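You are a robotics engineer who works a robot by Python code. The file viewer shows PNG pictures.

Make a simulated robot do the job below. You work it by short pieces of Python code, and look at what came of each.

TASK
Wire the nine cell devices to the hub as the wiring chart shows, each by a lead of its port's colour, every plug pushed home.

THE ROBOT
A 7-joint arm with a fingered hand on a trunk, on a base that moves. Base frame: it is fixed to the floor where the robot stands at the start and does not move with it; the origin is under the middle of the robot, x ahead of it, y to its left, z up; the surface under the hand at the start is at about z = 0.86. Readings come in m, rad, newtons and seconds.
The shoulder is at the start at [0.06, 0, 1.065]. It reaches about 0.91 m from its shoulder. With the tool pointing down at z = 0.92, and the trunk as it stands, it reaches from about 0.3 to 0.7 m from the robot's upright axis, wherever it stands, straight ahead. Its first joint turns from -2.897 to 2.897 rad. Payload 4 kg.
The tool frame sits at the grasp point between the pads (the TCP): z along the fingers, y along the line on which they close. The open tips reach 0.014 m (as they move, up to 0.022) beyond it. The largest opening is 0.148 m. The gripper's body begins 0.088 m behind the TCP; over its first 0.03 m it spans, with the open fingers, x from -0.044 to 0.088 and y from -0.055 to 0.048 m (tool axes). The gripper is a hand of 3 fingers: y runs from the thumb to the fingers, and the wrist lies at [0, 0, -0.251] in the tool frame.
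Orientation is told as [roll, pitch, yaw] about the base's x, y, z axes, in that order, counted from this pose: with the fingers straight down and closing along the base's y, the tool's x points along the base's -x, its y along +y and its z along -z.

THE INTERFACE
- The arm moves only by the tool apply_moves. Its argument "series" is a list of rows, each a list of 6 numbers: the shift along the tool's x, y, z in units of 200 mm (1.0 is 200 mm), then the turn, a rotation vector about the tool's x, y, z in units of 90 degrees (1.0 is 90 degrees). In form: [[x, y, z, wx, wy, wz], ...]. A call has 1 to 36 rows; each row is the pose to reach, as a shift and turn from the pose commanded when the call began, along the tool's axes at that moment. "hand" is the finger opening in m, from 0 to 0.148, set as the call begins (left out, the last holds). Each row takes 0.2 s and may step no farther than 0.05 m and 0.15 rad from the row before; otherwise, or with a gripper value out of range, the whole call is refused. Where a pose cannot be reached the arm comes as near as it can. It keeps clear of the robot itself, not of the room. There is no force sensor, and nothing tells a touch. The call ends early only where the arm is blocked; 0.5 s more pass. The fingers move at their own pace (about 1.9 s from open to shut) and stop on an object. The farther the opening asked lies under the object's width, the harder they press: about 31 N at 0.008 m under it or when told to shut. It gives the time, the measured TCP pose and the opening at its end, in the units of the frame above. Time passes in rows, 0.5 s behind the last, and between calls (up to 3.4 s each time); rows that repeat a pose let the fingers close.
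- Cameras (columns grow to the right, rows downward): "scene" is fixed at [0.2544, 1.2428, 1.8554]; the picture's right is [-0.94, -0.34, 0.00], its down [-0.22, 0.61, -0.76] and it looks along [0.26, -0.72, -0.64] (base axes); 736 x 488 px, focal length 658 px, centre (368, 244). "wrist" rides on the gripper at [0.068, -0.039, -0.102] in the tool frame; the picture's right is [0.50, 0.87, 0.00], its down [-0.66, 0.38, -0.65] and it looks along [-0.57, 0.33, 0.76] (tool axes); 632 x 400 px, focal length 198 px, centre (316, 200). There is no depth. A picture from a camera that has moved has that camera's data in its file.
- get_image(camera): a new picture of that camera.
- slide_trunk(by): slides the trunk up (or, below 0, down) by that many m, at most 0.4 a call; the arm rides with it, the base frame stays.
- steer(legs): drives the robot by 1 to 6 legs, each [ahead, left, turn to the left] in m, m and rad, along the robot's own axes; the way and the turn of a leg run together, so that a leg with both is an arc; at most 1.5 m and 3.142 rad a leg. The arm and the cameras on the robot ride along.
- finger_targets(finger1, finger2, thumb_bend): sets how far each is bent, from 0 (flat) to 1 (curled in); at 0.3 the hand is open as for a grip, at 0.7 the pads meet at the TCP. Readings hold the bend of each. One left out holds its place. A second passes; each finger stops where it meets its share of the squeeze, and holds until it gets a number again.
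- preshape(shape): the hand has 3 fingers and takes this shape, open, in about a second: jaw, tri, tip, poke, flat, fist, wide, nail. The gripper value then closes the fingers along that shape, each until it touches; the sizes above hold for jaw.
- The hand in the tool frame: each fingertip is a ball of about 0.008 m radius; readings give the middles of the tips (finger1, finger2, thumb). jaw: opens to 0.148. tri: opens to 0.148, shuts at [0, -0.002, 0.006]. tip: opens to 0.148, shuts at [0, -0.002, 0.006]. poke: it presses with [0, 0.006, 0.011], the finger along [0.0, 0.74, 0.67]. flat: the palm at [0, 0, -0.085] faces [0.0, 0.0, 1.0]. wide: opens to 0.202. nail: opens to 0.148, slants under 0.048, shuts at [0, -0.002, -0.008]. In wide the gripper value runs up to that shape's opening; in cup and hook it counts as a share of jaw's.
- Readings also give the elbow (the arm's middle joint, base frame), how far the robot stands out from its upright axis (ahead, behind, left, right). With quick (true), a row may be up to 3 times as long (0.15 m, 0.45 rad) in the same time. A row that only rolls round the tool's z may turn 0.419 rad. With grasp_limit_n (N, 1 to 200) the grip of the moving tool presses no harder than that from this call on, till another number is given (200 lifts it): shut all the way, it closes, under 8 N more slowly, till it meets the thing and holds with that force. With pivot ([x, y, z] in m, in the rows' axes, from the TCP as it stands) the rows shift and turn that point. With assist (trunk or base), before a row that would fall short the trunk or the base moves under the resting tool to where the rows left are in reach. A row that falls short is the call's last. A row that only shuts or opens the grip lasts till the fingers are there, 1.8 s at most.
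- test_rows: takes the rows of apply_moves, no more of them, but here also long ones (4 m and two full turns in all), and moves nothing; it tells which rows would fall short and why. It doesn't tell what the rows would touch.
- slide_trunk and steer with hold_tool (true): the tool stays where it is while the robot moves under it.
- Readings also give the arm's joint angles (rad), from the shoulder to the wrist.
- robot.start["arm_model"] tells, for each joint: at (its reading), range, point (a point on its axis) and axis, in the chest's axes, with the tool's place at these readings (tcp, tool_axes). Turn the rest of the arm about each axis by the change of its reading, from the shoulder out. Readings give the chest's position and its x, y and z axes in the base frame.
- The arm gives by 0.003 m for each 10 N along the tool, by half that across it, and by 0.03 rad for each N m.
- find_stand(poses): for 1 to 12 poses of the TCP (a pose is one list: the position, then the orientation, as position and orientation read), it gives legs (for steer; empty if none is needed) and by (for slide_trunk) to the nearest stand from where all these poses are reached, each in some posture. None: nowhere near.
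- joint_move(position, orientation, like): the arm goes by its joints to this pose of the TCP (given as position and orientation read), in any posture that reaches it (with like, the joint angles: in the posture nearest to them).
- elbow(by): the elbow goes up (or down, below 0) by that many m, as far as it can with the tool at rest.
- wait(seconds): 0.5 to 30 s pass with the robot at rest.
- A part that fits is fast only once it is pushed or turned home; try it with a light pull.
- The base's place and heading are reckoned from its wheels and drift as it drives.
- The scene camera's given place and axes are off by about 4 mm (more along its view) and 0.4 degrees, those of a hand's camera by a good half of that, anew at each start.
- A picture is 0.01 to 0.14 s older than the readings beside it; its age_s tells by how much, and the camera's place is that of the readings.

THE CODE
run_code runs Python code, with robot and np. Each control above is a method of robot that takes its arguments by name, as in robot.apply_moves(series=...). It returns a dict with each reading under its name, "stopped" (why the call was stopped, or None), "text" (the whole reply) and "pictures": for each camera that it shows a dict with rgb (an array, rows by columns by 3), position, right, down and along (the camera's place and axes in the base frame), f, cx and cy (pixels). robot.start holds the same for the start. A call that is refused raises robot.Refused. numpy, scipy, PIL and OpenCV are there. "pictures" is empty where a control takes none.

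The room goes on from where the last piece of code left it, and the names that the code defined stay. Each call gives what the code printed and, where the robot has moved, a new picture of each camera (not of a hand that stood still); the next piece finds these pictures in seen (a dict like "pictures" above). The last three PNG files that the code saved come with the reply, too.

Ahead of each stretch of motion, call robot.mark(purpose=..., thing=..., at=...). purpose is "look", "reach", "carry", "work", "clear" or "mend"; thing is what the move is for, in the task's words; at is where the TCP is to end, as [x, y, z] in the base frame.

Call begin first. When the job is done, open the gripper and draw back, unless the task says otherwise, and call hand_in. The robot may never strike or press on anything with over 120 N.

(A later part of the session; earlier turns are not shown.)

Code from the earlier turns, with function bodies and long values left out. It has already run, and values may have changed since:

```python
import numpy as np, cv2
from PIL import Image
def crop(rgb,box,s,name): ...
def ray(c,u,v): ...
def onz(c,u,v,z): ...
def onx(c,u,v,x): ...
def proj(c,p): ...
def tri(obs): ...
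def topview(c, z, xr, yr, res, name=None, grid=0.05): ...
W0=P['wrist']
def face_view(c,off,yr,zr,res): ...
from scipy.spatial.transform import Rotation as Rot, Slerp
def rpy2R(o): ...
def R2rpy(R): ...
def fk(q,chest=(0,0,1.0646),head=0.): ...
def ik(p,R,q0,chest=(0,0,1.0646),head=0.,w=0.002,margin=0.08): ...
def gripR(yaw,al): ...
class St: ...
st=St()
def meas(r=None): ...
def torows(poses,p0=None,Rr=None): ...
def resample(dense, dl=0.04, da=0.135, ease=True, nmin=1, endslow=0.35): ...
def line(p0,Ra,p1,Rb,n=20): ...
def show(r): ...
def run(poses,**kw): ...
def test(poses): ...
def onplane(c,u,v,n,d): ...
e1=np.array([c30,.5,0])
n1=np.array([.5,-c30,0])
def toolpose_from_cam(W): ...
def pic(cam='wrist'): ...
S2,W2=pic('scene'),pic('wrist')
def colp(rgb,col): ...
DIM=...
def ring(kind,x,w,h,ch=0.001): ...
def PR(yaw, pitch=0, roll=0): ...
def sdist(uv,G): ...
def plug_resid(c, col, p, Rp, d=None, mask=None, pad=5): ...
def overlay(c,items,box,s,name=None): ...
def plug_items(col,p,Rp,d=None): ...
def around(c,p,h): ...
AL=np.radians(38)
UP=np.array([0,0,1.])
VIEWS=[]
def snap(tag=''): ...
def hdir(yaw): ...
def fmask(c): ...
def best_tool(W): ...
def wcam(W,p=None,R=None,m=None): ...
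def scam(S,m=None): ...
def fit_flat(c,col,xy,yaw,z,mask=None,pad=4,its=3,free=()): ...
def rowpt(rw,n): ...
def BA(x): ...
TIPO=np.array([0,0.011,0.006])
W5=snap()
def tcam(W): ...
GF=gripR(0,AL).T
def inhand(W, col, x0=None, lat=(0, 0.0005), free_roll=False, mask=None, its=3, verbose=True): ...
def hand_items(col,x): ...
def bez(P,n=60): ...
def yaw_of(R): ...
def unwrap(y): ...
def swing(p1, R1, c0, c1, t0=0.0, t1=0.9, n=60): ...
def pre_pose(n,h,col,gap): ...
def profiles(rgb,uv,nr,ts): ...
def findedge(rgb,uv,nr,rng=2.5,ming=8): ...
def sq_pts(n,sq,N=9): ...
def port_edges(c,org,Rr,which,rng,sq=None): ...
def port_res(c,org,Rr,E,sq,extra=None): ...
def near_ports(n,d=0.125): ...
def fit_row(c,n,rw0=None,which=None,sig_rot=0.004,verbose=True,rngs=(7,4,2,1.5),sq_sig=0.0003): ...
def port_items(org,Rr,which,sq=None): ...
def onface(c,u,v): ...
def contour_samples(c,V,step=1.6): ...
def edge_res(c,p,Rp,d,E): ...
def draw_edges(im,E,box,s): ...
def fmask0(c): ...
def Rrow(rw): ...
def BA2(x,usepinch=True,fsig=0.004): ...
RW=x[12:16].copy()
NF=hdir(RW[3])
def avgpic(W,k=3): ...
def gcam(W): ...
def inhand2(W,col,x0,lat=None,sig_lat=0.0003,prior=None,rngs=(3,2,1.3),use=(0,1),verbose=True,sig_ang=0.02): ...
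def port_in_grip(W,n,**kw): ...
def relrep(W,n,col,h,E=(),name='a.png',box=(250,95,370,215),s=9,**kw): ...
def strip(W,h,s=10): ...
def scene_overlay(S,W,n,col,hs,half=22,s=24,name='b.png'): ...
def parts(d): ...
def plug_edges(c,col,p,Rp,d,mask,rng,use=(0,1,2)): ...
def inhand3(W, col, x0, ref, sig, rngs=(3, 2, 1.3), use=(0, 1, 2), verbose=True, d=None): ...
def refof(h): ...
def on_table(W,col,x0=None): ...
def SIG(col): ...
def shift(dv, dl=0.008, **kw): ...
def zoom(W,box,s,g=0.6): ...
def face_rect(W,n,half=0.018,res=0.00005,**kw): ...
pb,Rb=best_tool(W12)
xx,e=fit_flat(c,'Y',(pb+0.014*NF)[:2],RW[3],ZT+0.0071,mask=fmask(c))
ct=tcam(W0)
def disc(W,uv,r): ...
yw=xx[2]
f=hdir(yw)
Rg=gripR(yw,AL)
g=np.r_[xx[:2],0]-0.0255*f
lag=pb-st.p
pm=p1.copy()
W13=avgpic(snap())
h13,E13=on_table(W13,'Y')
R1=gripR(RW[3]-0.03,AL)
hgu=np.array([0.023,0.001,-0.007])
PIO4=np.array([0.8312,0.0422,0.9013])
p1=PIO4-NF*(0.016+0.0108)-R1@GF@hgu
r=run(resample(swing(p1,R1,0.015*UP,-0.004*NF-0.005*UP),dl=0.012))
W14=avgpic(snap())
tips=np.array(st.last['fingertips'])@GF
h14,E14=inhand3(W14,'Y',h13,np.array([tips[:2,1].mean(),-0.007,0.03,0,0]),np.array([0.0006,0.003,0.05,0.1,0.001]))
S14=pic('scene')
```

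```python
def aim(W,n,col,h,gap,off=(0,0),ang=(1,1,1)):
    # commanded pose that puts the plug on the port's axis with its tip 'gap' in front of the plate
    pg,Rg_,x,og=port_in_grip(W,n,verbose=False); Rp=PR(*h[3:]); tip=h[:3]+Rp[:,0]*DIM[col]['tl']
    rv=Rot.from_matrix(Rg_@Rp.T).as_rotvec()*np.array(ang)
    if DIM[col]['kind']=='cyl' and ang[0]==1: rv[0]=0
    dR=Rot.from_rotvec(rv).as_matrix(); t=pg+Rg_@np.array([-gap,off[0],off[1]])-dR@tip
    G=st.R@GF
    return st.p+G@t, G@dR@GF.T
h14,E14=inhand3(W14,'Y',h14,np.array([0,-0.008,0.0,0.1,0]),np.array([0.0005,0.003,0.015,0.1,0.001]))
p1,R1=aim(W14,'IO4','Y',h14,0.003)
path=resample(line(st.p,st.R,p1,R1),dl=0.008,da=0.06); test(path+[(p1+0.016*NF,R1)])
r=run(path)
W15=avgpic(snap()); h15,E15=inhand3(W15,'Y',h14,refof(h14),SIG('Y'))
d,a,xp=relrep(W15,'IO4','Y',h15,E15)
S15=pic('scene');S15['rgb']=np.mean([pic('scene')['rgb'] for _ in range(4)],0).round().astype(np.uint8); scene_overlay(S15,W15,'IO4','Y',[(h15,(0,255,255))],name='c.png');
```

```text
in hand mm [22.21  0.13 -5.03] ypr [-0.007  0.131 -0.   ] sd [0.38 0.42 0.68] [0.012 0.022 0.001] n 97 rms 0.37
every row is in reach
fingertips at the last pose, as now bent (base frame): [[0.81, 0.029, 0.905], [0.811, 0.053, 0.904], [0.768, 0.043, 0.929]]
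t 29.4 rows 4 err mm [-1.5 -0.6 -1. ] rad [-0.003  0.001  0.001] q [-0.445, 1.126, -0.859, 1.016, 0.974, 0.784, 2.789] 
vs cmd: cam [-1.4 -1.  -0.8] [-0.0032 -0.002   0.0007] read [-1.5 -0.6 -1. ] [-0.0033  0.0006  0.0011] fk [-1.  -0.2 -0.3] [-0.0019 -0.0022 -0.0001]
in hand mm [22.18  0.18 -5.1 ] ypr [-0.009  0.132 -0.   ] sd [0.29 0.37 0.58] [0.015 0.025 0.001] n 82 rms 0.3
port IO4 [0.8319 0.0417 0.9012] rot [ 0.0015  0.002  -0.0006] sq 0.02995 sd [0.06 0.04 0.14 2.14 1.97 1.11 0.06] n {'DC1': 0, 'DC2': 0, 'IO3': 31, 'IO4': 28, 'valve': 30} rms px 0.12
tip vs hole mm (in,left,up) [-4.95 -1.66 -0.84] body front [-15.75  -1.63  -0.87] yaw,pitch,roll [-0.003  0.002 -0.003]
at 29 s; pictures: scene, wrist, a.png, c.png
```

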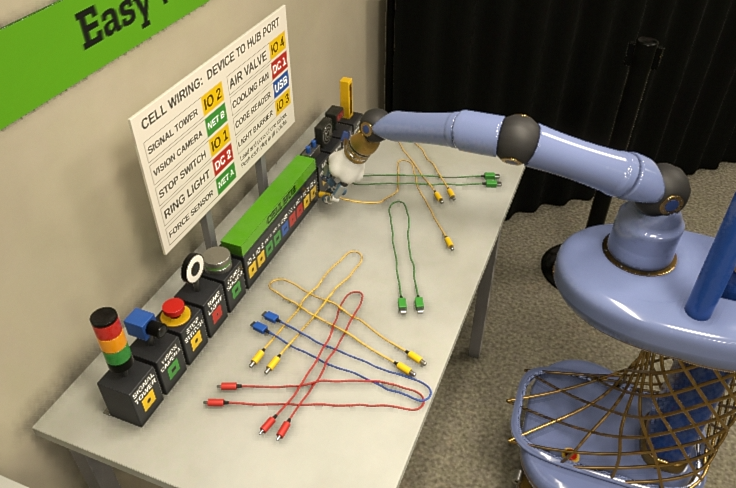

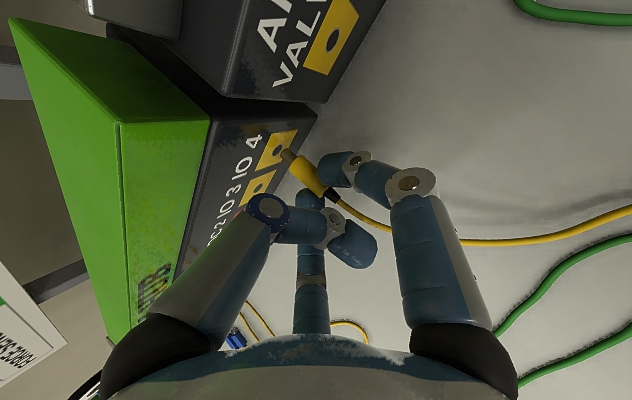

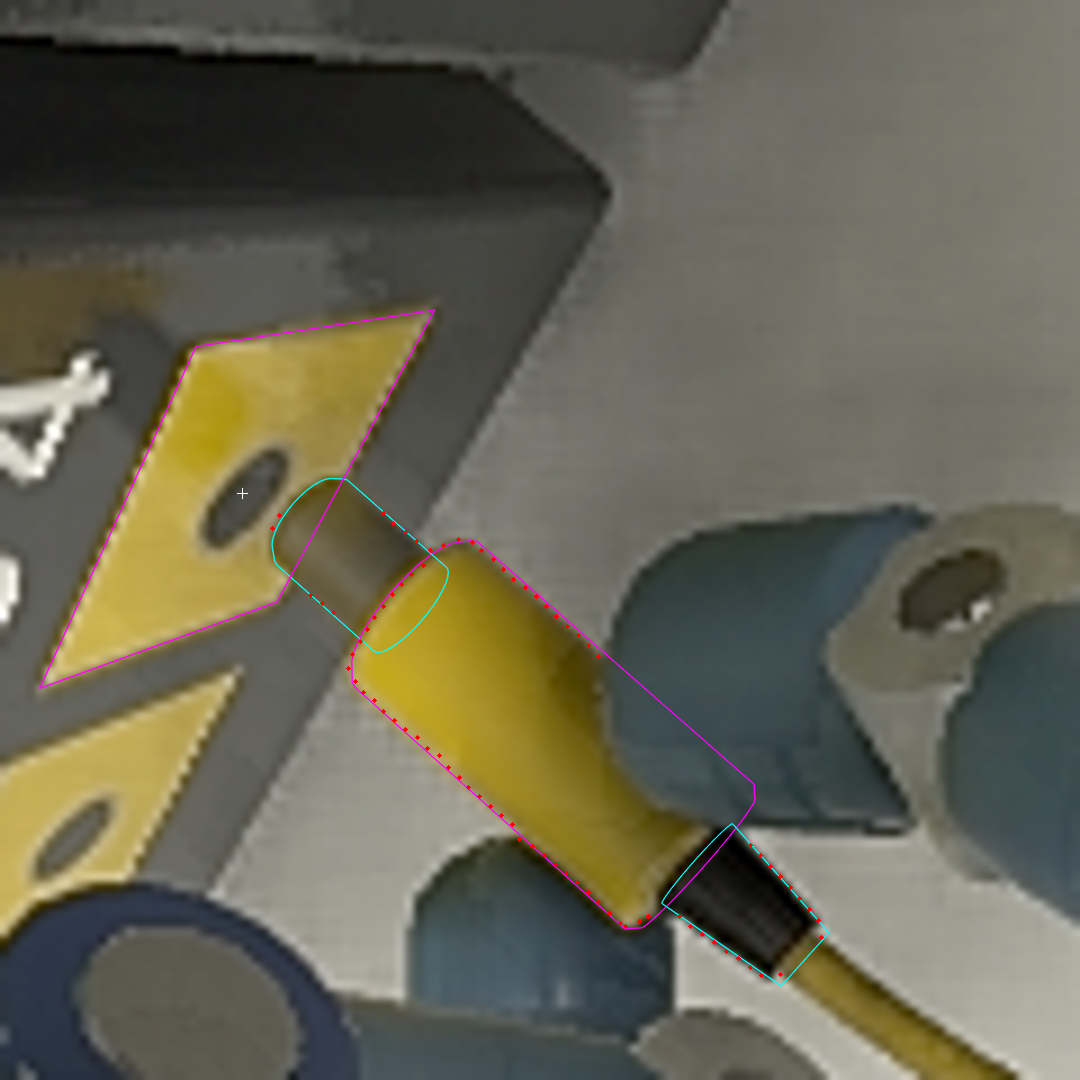

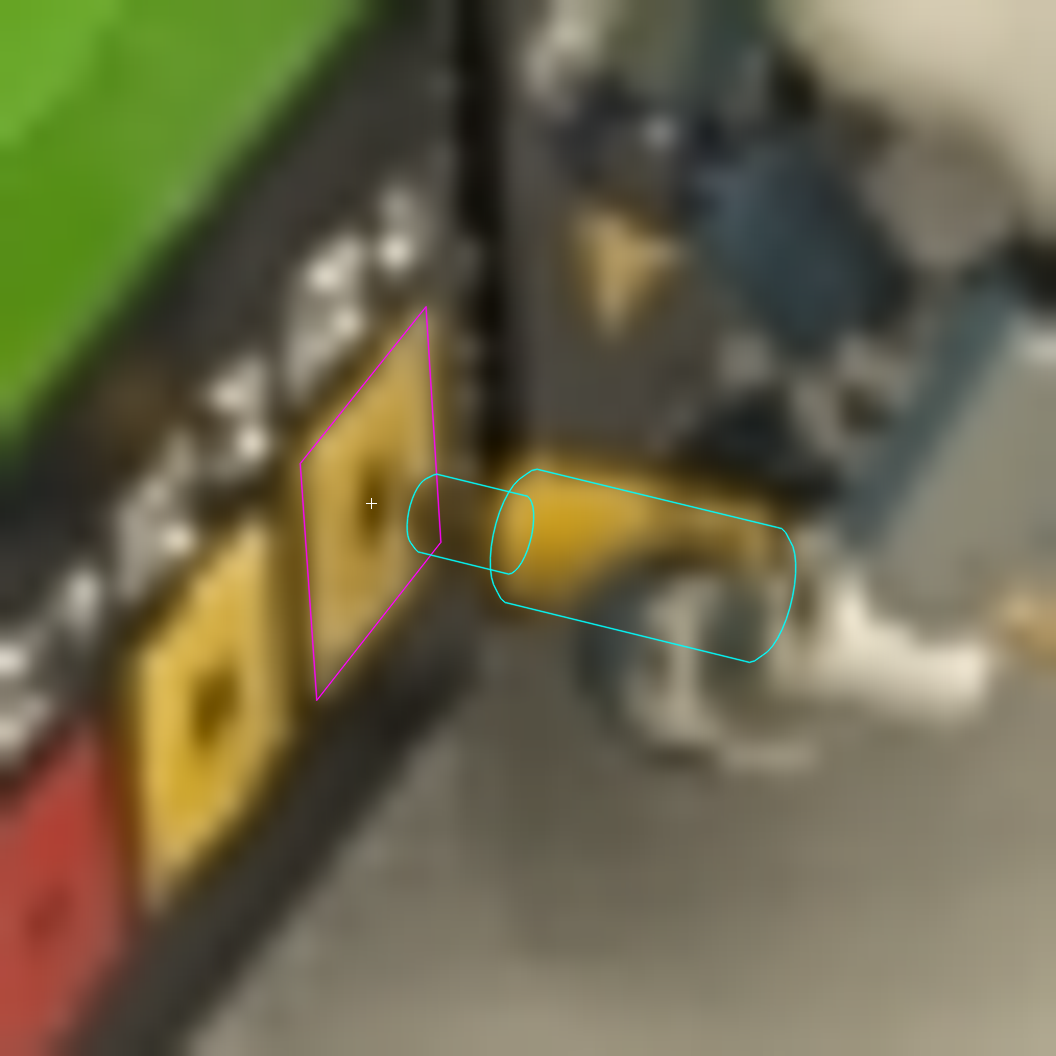

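```python
robot.mark(purpose='work',thing='yellow lead, first plug, into hub port IO 4',at=list(st.p+0.016*NF))
r=shift(np.array([-0.001,0,0])-d,dl=0.003)
W16=avgpic(snap()); h16,E16=inhand3(W16,'Y',h15,refof(h15),SIG('Y'),use=(0,2))
d,a,xp=relrep(W16,'IO4','Y',h16,E16)
Image.fromarray(np.hstack([face_rect(Wv,'IO4',0.011) for Wv in(W15,W16)])).save('b.png')
```

```text
t 30.2 rows 2 err mm [ 1.8 -0.5 -1.4] rad [-0.002 -0.003  0.   ] q [-0.435, 1.141, -0.862, 0.976, 0.969, 0.799, 2.81] 
vs cmd: cam [-1.2 -0.7 -1.4] [-0.0018 -0.0018  0.0003] read [ 1.8 -0.5 -1.4] [-0.0024 -0.0035  0.0001] fk [0.3 0.9 0.2] [-0.0005 -0.0039  0.0019]
in hand mm [21.98  0.35 -5.24] ypr [-0.004  0.13  -0.   ] sd [0.28 0.4  0.62] [0.016 0.026 0.001] n 71 rms 0.32
port IO4 [0.8334 0.0422 0.9013] rot [ 0.0014  0.0007 -0.0004] sq 0.02991 sd [0.06 0.04 0.15 2.45 1.96 1.17 0.07] n {'DC1': 0, 'DC2': 0, 'IO3': 20, 'IO4': 30, 'valve': 31} rms px 0.16
tip vs hole mm (in,left,up) [-0.32  0.25 -0.29] body front [-11.12   0.22  -0.29] yaw,pitch,roll [ 0.002  0.    -0.001]
at 30 s; pictures: scene, wrist, a.png, b.png
```

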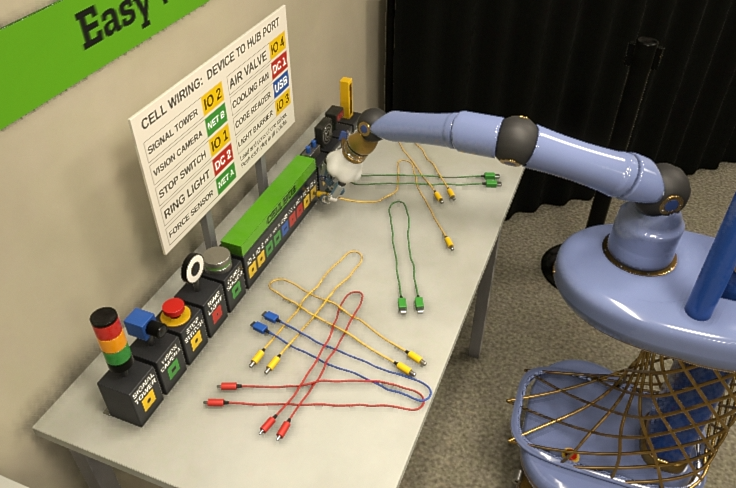

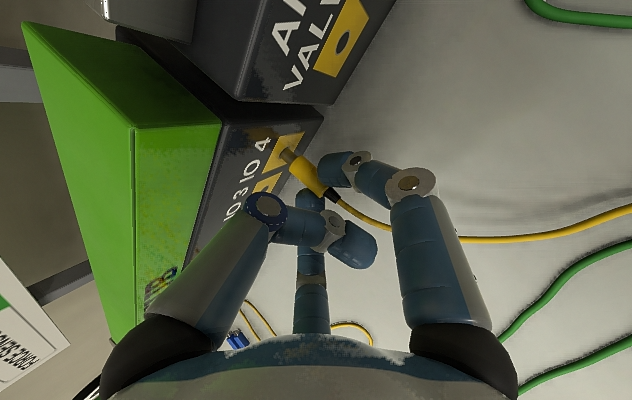

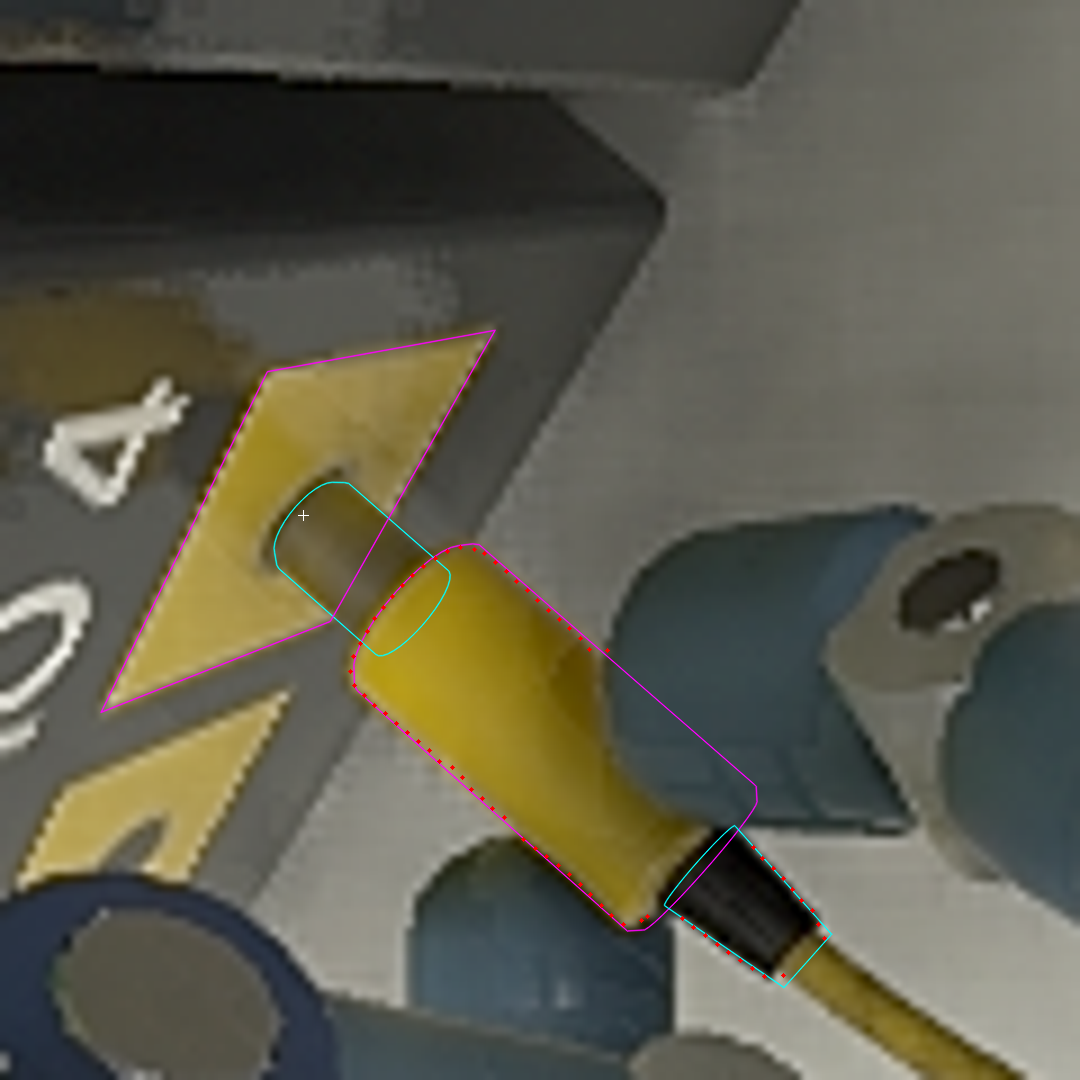

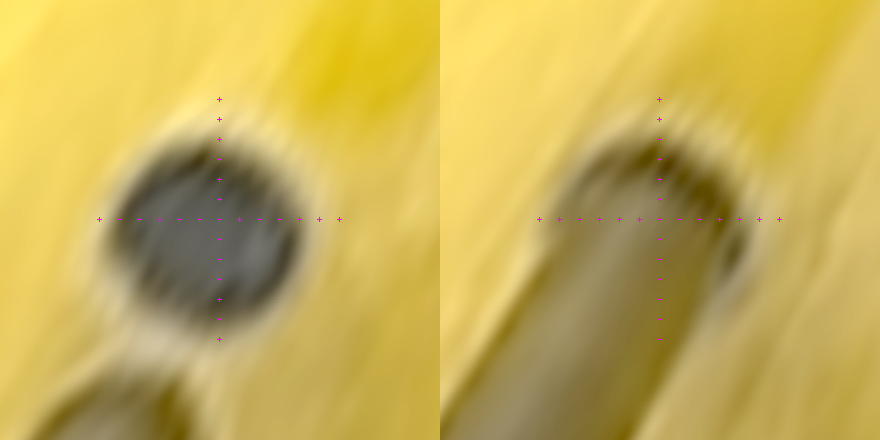

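```python
def state(n,col,h,ref=None,name='a.png',use=(0,2),**kw):
    W=pic('wrist'); W['read']=st.last; W['cmd']=(st.p.copy(),st.R.copy()); avgpic(W,2); VIEWS.append(W)
    h2,E=inhand3(W,col,h,refof(h) if ref is None else ref,SIG(col)*np.array([1,1.5,1,1.5,1]),use=use)
    pg,Rg_,x,og=port_in_grip(W,n,verbose=False)
    hand=-Rg_.T@pg; cmd=Rrow(RW).T@(st.p-PORT[n]); print('hand vs port',(hand*1e3).round(2),'minus command',((hand-cmd)*1e3).round(2),'tips',(np.array(st.last['fingertips'][:2])@GF*1e3).round(1).tolist(),st.last['bend'])
    d,a,xp=relrep(W,n,col,h2,E,name=name,verbose=False,**kw)
    return W,h2,d,a
PORT={'IO4':PIO4}
W,h,d,a=state('IO4','Y',h16,name=None)
r=shift([0.003,-0.0002,0.0002],dl=0.0025)
W17,h17,d,a=state('IO4','Y',h16)
Image.fromarray(np.hstack([face_rect(Wv,'IO4',0.011) for Wv in(W16,W17)])).save('b.png')
```

```text
in hand mm [22.1   0.54 -5.53] ypr [ 0.     0.125 -0.   ] sd [0.32 0.47 0.76] [0.019 0.032 0.001] n 71 rms 0.31
hand vs port [-32.23  -0.25   7.74] minus command [-1.12 -0.12 -0.91] tips [[-1.5, -12.4, -5.2], [-0.7, 12.5, -5.4]] [0.69, 0.69, 1.0]
tip vs hole mm (in,left,up) [-0.23  0.48 -0.66] body front [-11.03   0.41  -0.6 ] yaw,pitch,roll [ 0.006 -0.005 -0.   ]
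t 30.9 rows 2 err mm [-1.4 -0.1 -0.6] rad [-0.002 -0.003  0.002] q [-0.426, 1.152, -0.864, 0.953, 0.965, 0.808, 2.82] 
in hand mm [20.93 -0.08 -5.88] ypr [ 0.006  0.142 -0.   ] sd [0.32 0.47 0.77] [0.018 0.032 0.001] n 69 rms 0.31
hand vs port [-29.77  -0.16   8.59] minus command [-1.66  0.17 -0.26] tips [[-2.2, -11.5, -5.3], [-1.8, 12.4, -6.1]] [0.69, 0.69, 1.0]
tip vs hole mm (in,left,up) [1.02 0.01 0.16] body front [-9.78 -0.12  0.04] yaw,pitch,roll [ 0.012  0.011 -0.   ]
at 31 s; pictures: scene, wrist, a.png, b.png
```

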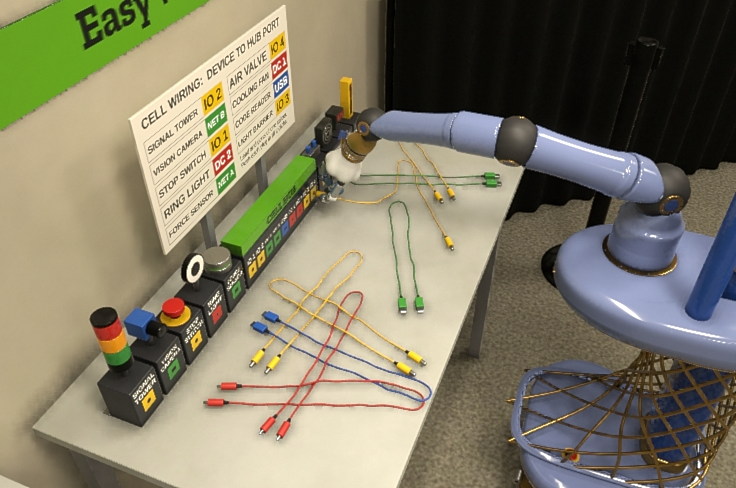

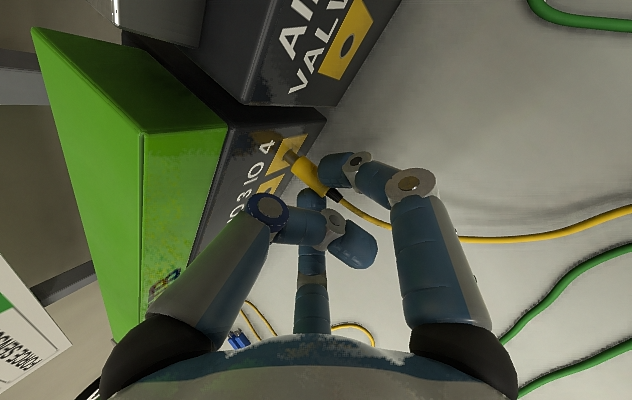

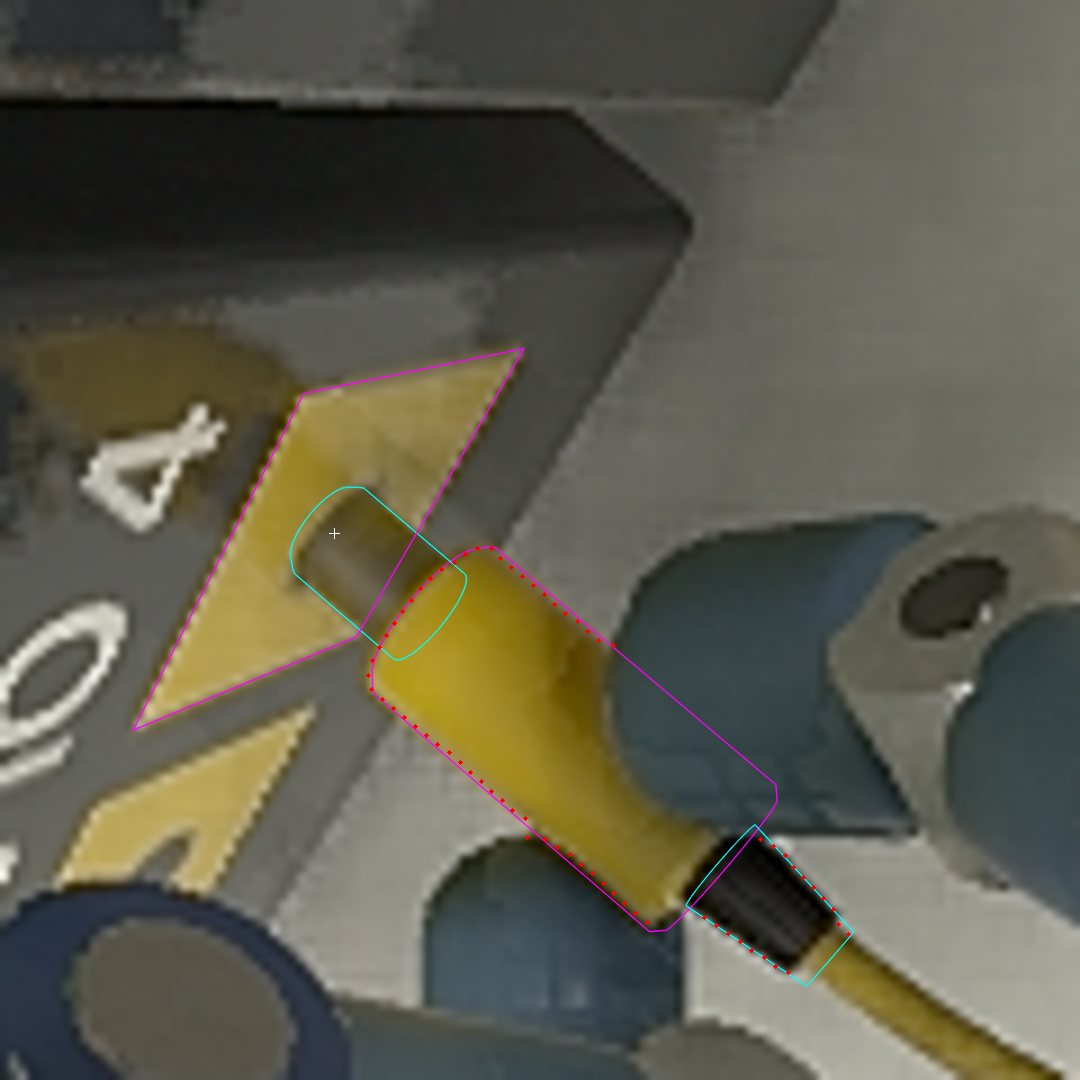

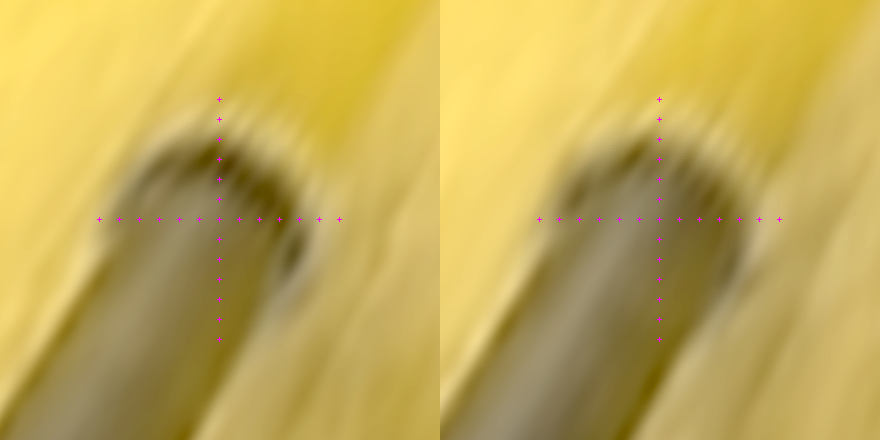

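```python
r=shift([0.003,0,0],dl=0.0025)
W18,h18,d,a=state('IO4','Y',h17+[-0.0007,0,0,0,0,0])
```

```text
t 31.6 rows 2 err mm [-1.3 -0.4 -1. ] rad [-0.001 -0.002  0.   ] q [-0.419, 1.161, -0.867, 0.93, 0.962, 0.819, 2.834] 
in hand mm [20.25 -0.25 -6.5 ] ypr [ 0.008  0.141 -0.   ] sd [0.31 0.47 0.77] [0.018 0.032 0.001] n 72 rms 0.33
hand vs port [-27.54   0.31   8.5 ] minus command [-2.44  0.65 -0.35] tips [[-2.2, -11.5, -5.3], [-2.0, 11.2, -6.8]] [0.68, 0.68, 1.0]
tip vs hole mm (in,left,up) [ 2.49  0.31 -0.48] body front [-8.31  0.17 -0.59] yaw,pitch,roll [0.013 0.01  0.002]
at 32 s; pictures: scene, wrist, a.png
```

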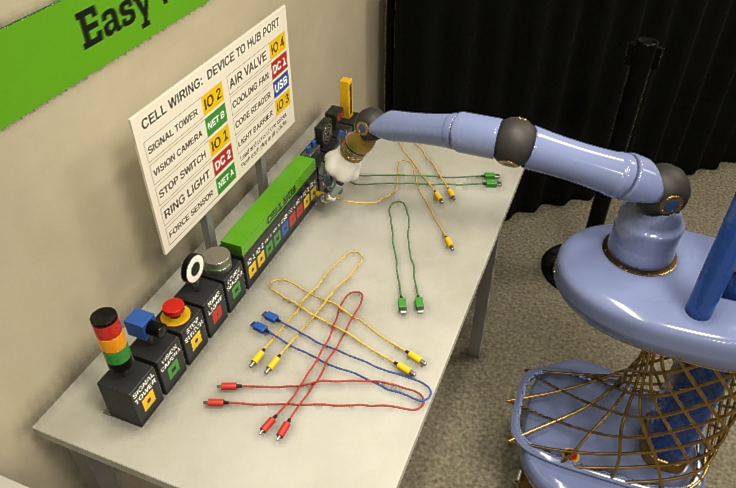

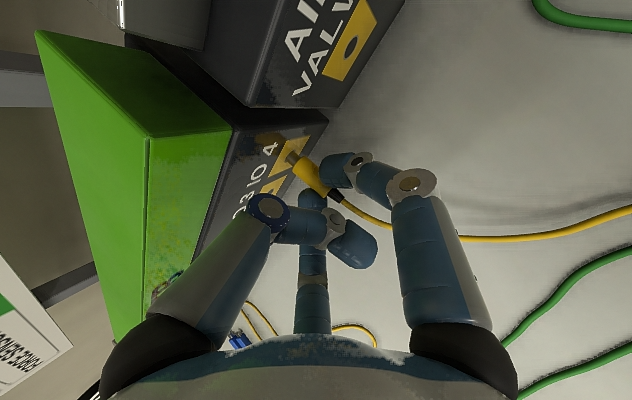

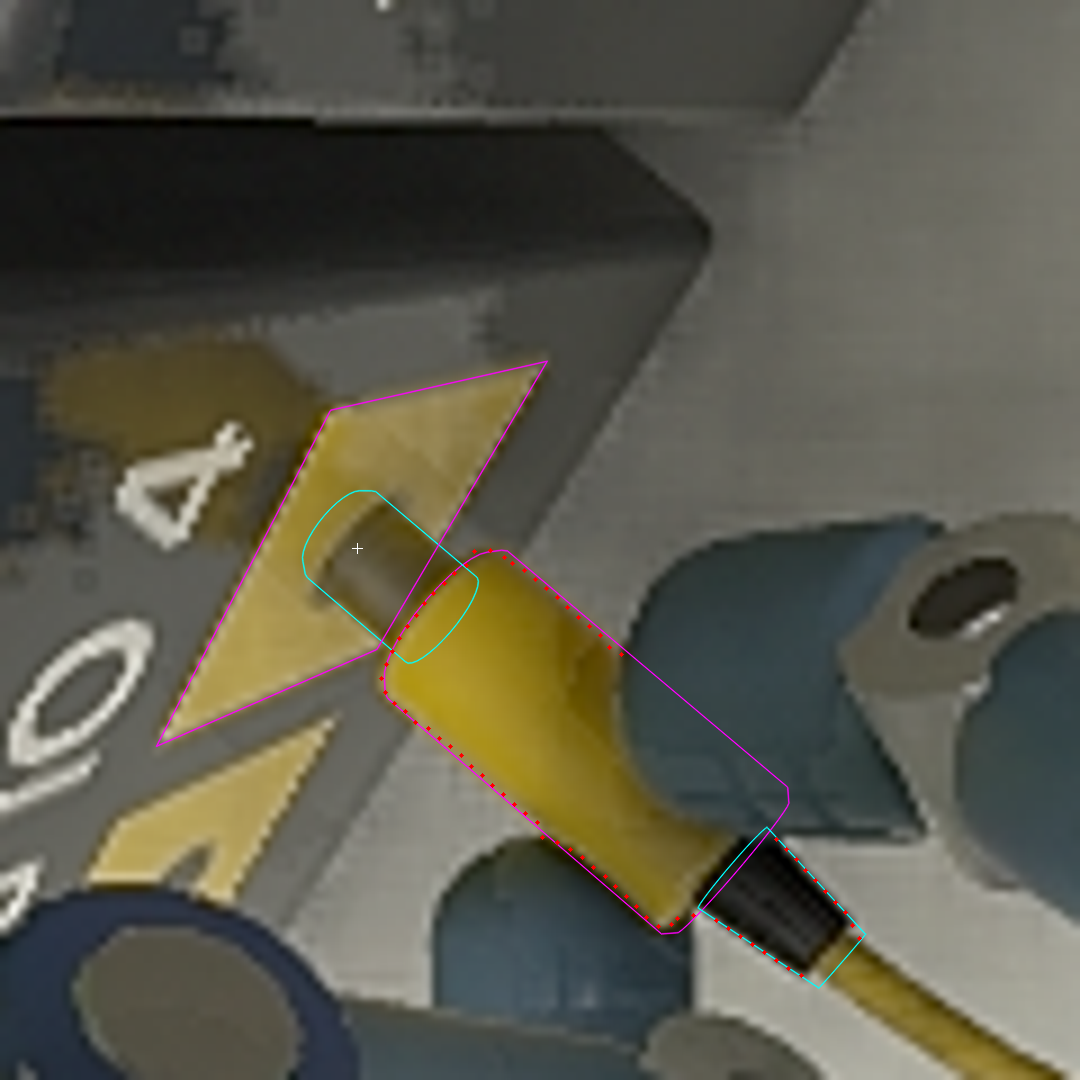

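```python
r=shift([0.004,-0.0002,0.0003],dl=0.0025)
W19,h19,d,a=state('IO4','Y',h18+[-0.0005,0,0,0,0,0])
```

```text
t 32.7 rows 4 err mm [-1.1 -0.   1.4] rad [-0.001 -0.002  0.   ] q [-0.407, 1.173, -0.869, 0.895, 0.958, 0.834, 2.85] 
in hand mm [19.15 -0.35 -6.93] ypr [ 0.01   0.145 -0.   ] sd [0.33 0.47 0.77] [0.018 0.032 0.001] n 70 rms 0.39
hand vs port [-23.96  -0.01   9.42] minus command [-2.86  0.52  0.27] tips [[-3.8, -12.1, -5.8], [-2.4, 10.5, -7.5]] [0.68, 0.68, 1.0]
tip vs hole mm (in,left,up) [ 4.91 -0.07  0.18] body front [-5.88 -0.24  0.03] yaw,pitch,roll [0.016 0.013 0.002]
at 33 s; pictures: scene, wrist, a.png
```

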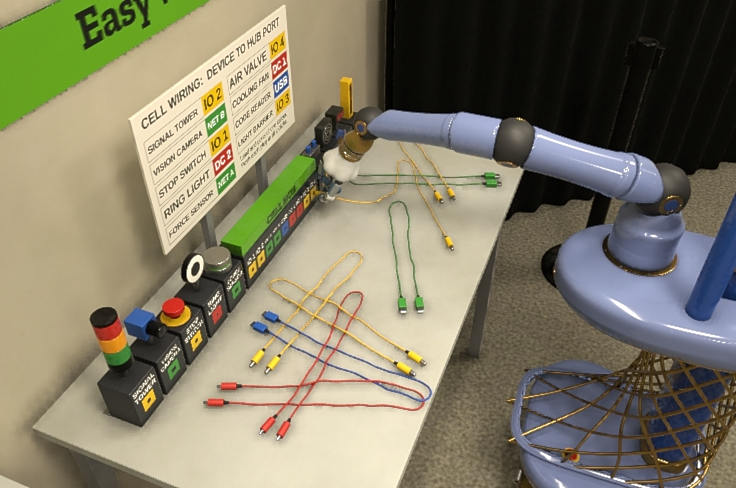

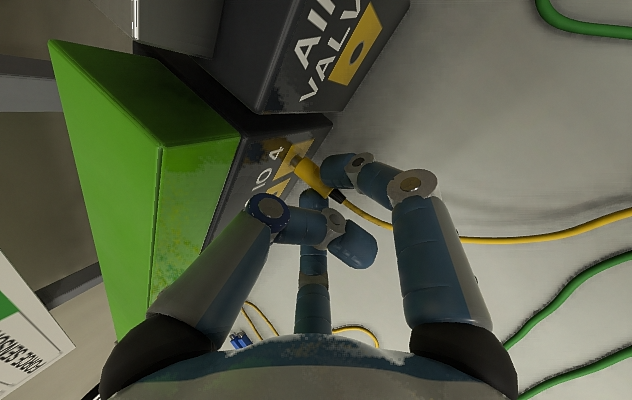

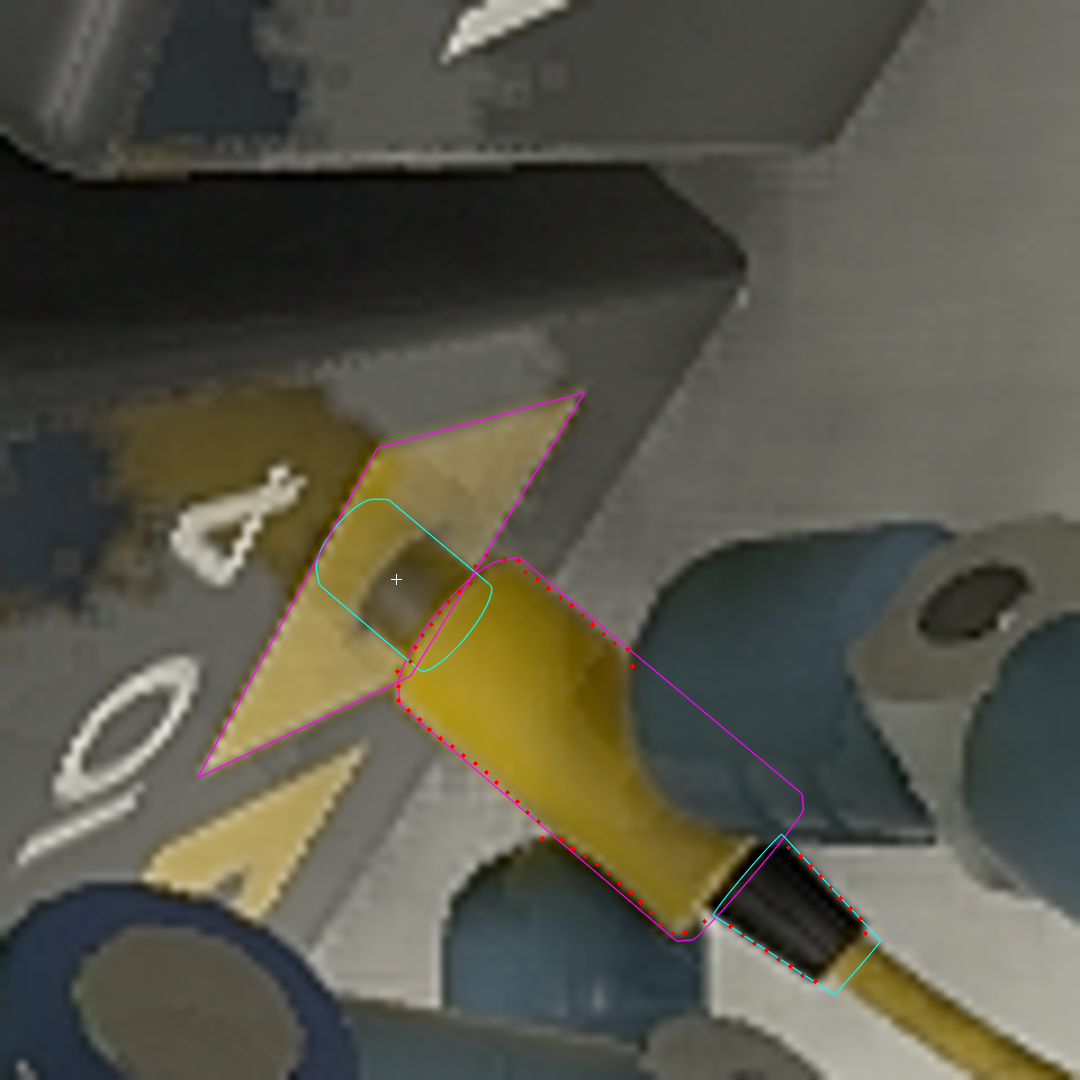

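```python
r=shift([0.005,0,0],dl=0.0025)
W20,h20,d,a=state('IO4','Y',h19+[-0.0005,0,0,0,0,0])
```

```text
t 33.6 rows 4 err mm [-2.9 -0.6  0.8] rad [-0.001 -0.     0.   ] q [-0.391, 1.189, -0.873, 0.855, 0.953, 0.85, 2.868] 
in hand mm [19.42 -0.9  -7.26] ypr [ 0.03   0.172 -0.   ] sd [0.55 0.51 0.83] [0.02  0.036 0.001] n 48 rms 0.72
hand vs port [-19.9    0.06   9.86] minus command [-3.8   0.59  0.71] tips [[-4.2, -10.7, -6.7], [-2.9, 9.4, -7.1]] [0.68, 0.69, 1.0]
tip vs hole mm (in,left,up) [ 9.17 -0.38  0.51] body front [-1.62 -0.76  0.09] yaw,pitch,roll [0.035 0.039 0.004]
at 34 s; pictures: scene, wrist, a.png
```

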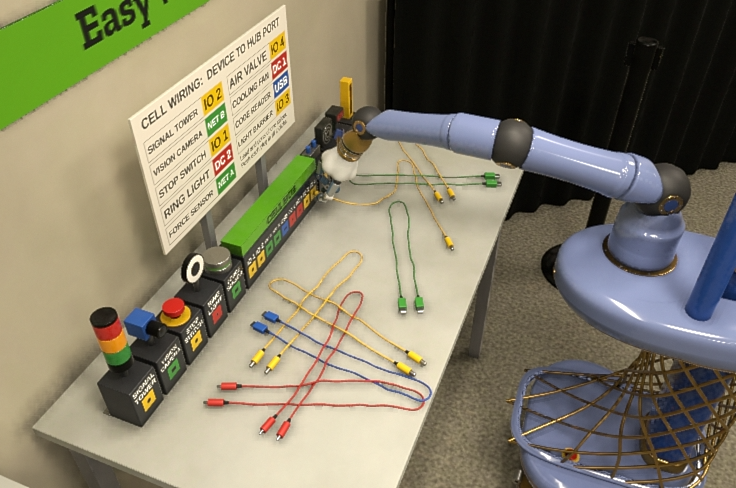

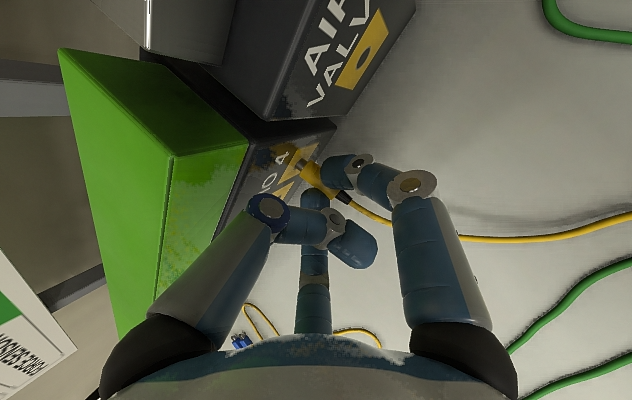

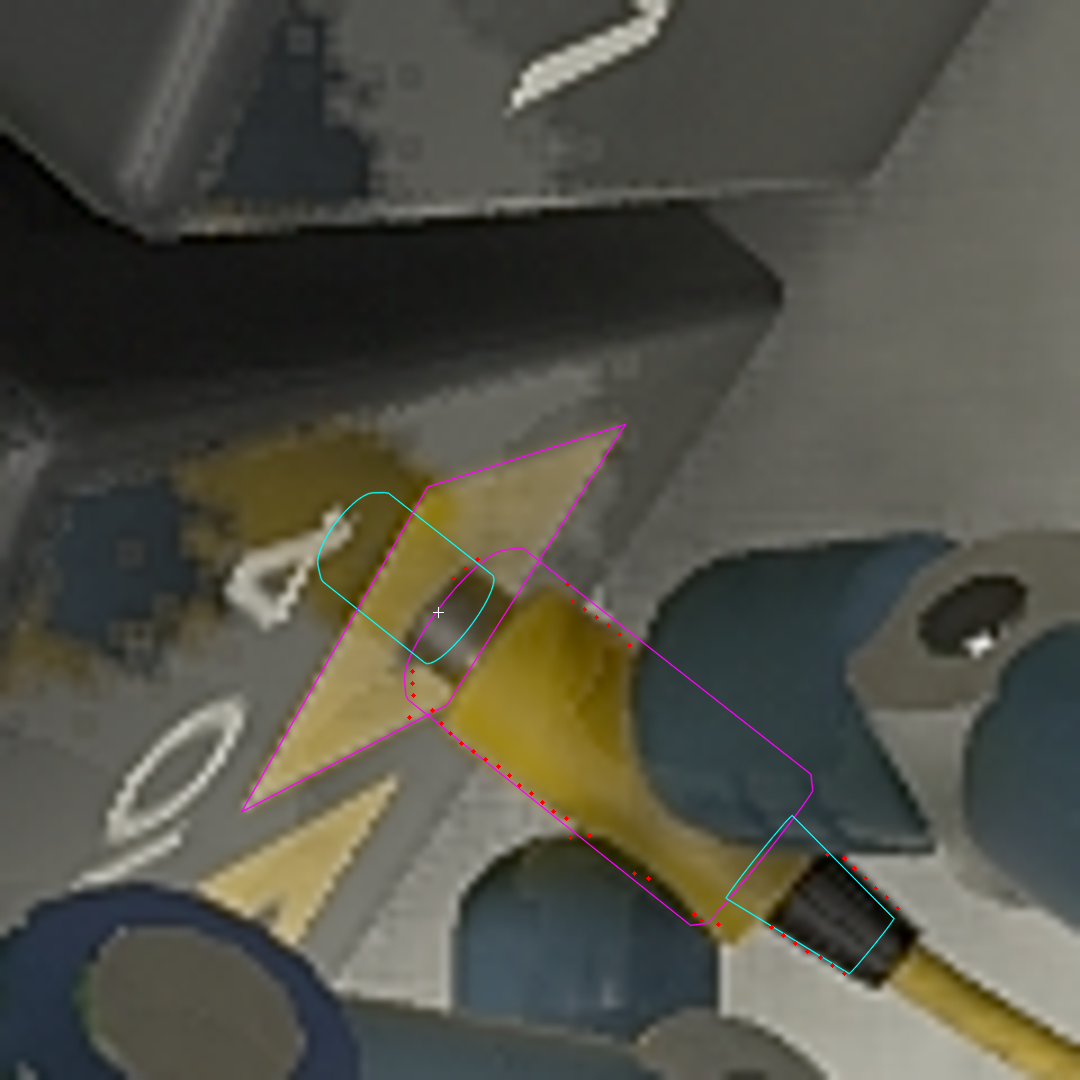

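```python
W,h20,d,a=state('IO4','Y',h19+[-0.0036,-0.0003,-0.0012,0,0.02,0],name='b.png')
r=shift([-0.005,0,-0.0008],dl=0.003)
W21,h21,d,a=state('IO4','Y',h20+[0.0015,0,0.0005,0,0,0])
```

```text
in hand mm [15.27 -0.89 -8.05] ypr [ 0.023  0.204 -0.   ] sd [0.32 0.48 0.8 ] [0.019 0.033 0.001] n 55 rms 0.45
hand vs port [-19.9    0.06   9.87] minus command [-3.8   0.59  0.72] tips [[-4.2, -10.7, -6.7], [-2.9, 9.4, -7.1]] [0.68, 0.69, 1.0]
tip vs hole mm (in,left,up) [ 4.94 -0.46  0.63] body front [-5.83 -0.76 -0.14] yaw,pitch,roll [0.028 0.071 0.003]
t 34.4 rows 4 err mm [ 0.5 -0.1  0.2] rad [ 0.001 -0.002  0.002] q [-0.398, 1.182, -0.869, 0.876, 0.956, 0.836, 2.857] 
in hand mm [16.48 -0.62 -7.51] ypr [ 0.024  0.206 -0.   ] sd [0.33 0.48 0.78] [0.019 0.032 0.001] n 57 rms 0.45
hand vs port [-20.93   0.01   9.03] minus command [0.17 0.54 0.68] tips [[-3.0, -11.8, -5.6], [-1.9, 10.8, -7.5]] [0.69, 0.69, 1.0]
tip vs hole mm (in,left,up) [ 5.2  -0.22  0.26] body front [-5.57 -0.52 -0.56] yaw,pitch,roll [0.029 0.076 0.004]
at 34 s; pictures: scene, wrist, b.png, a.png
```

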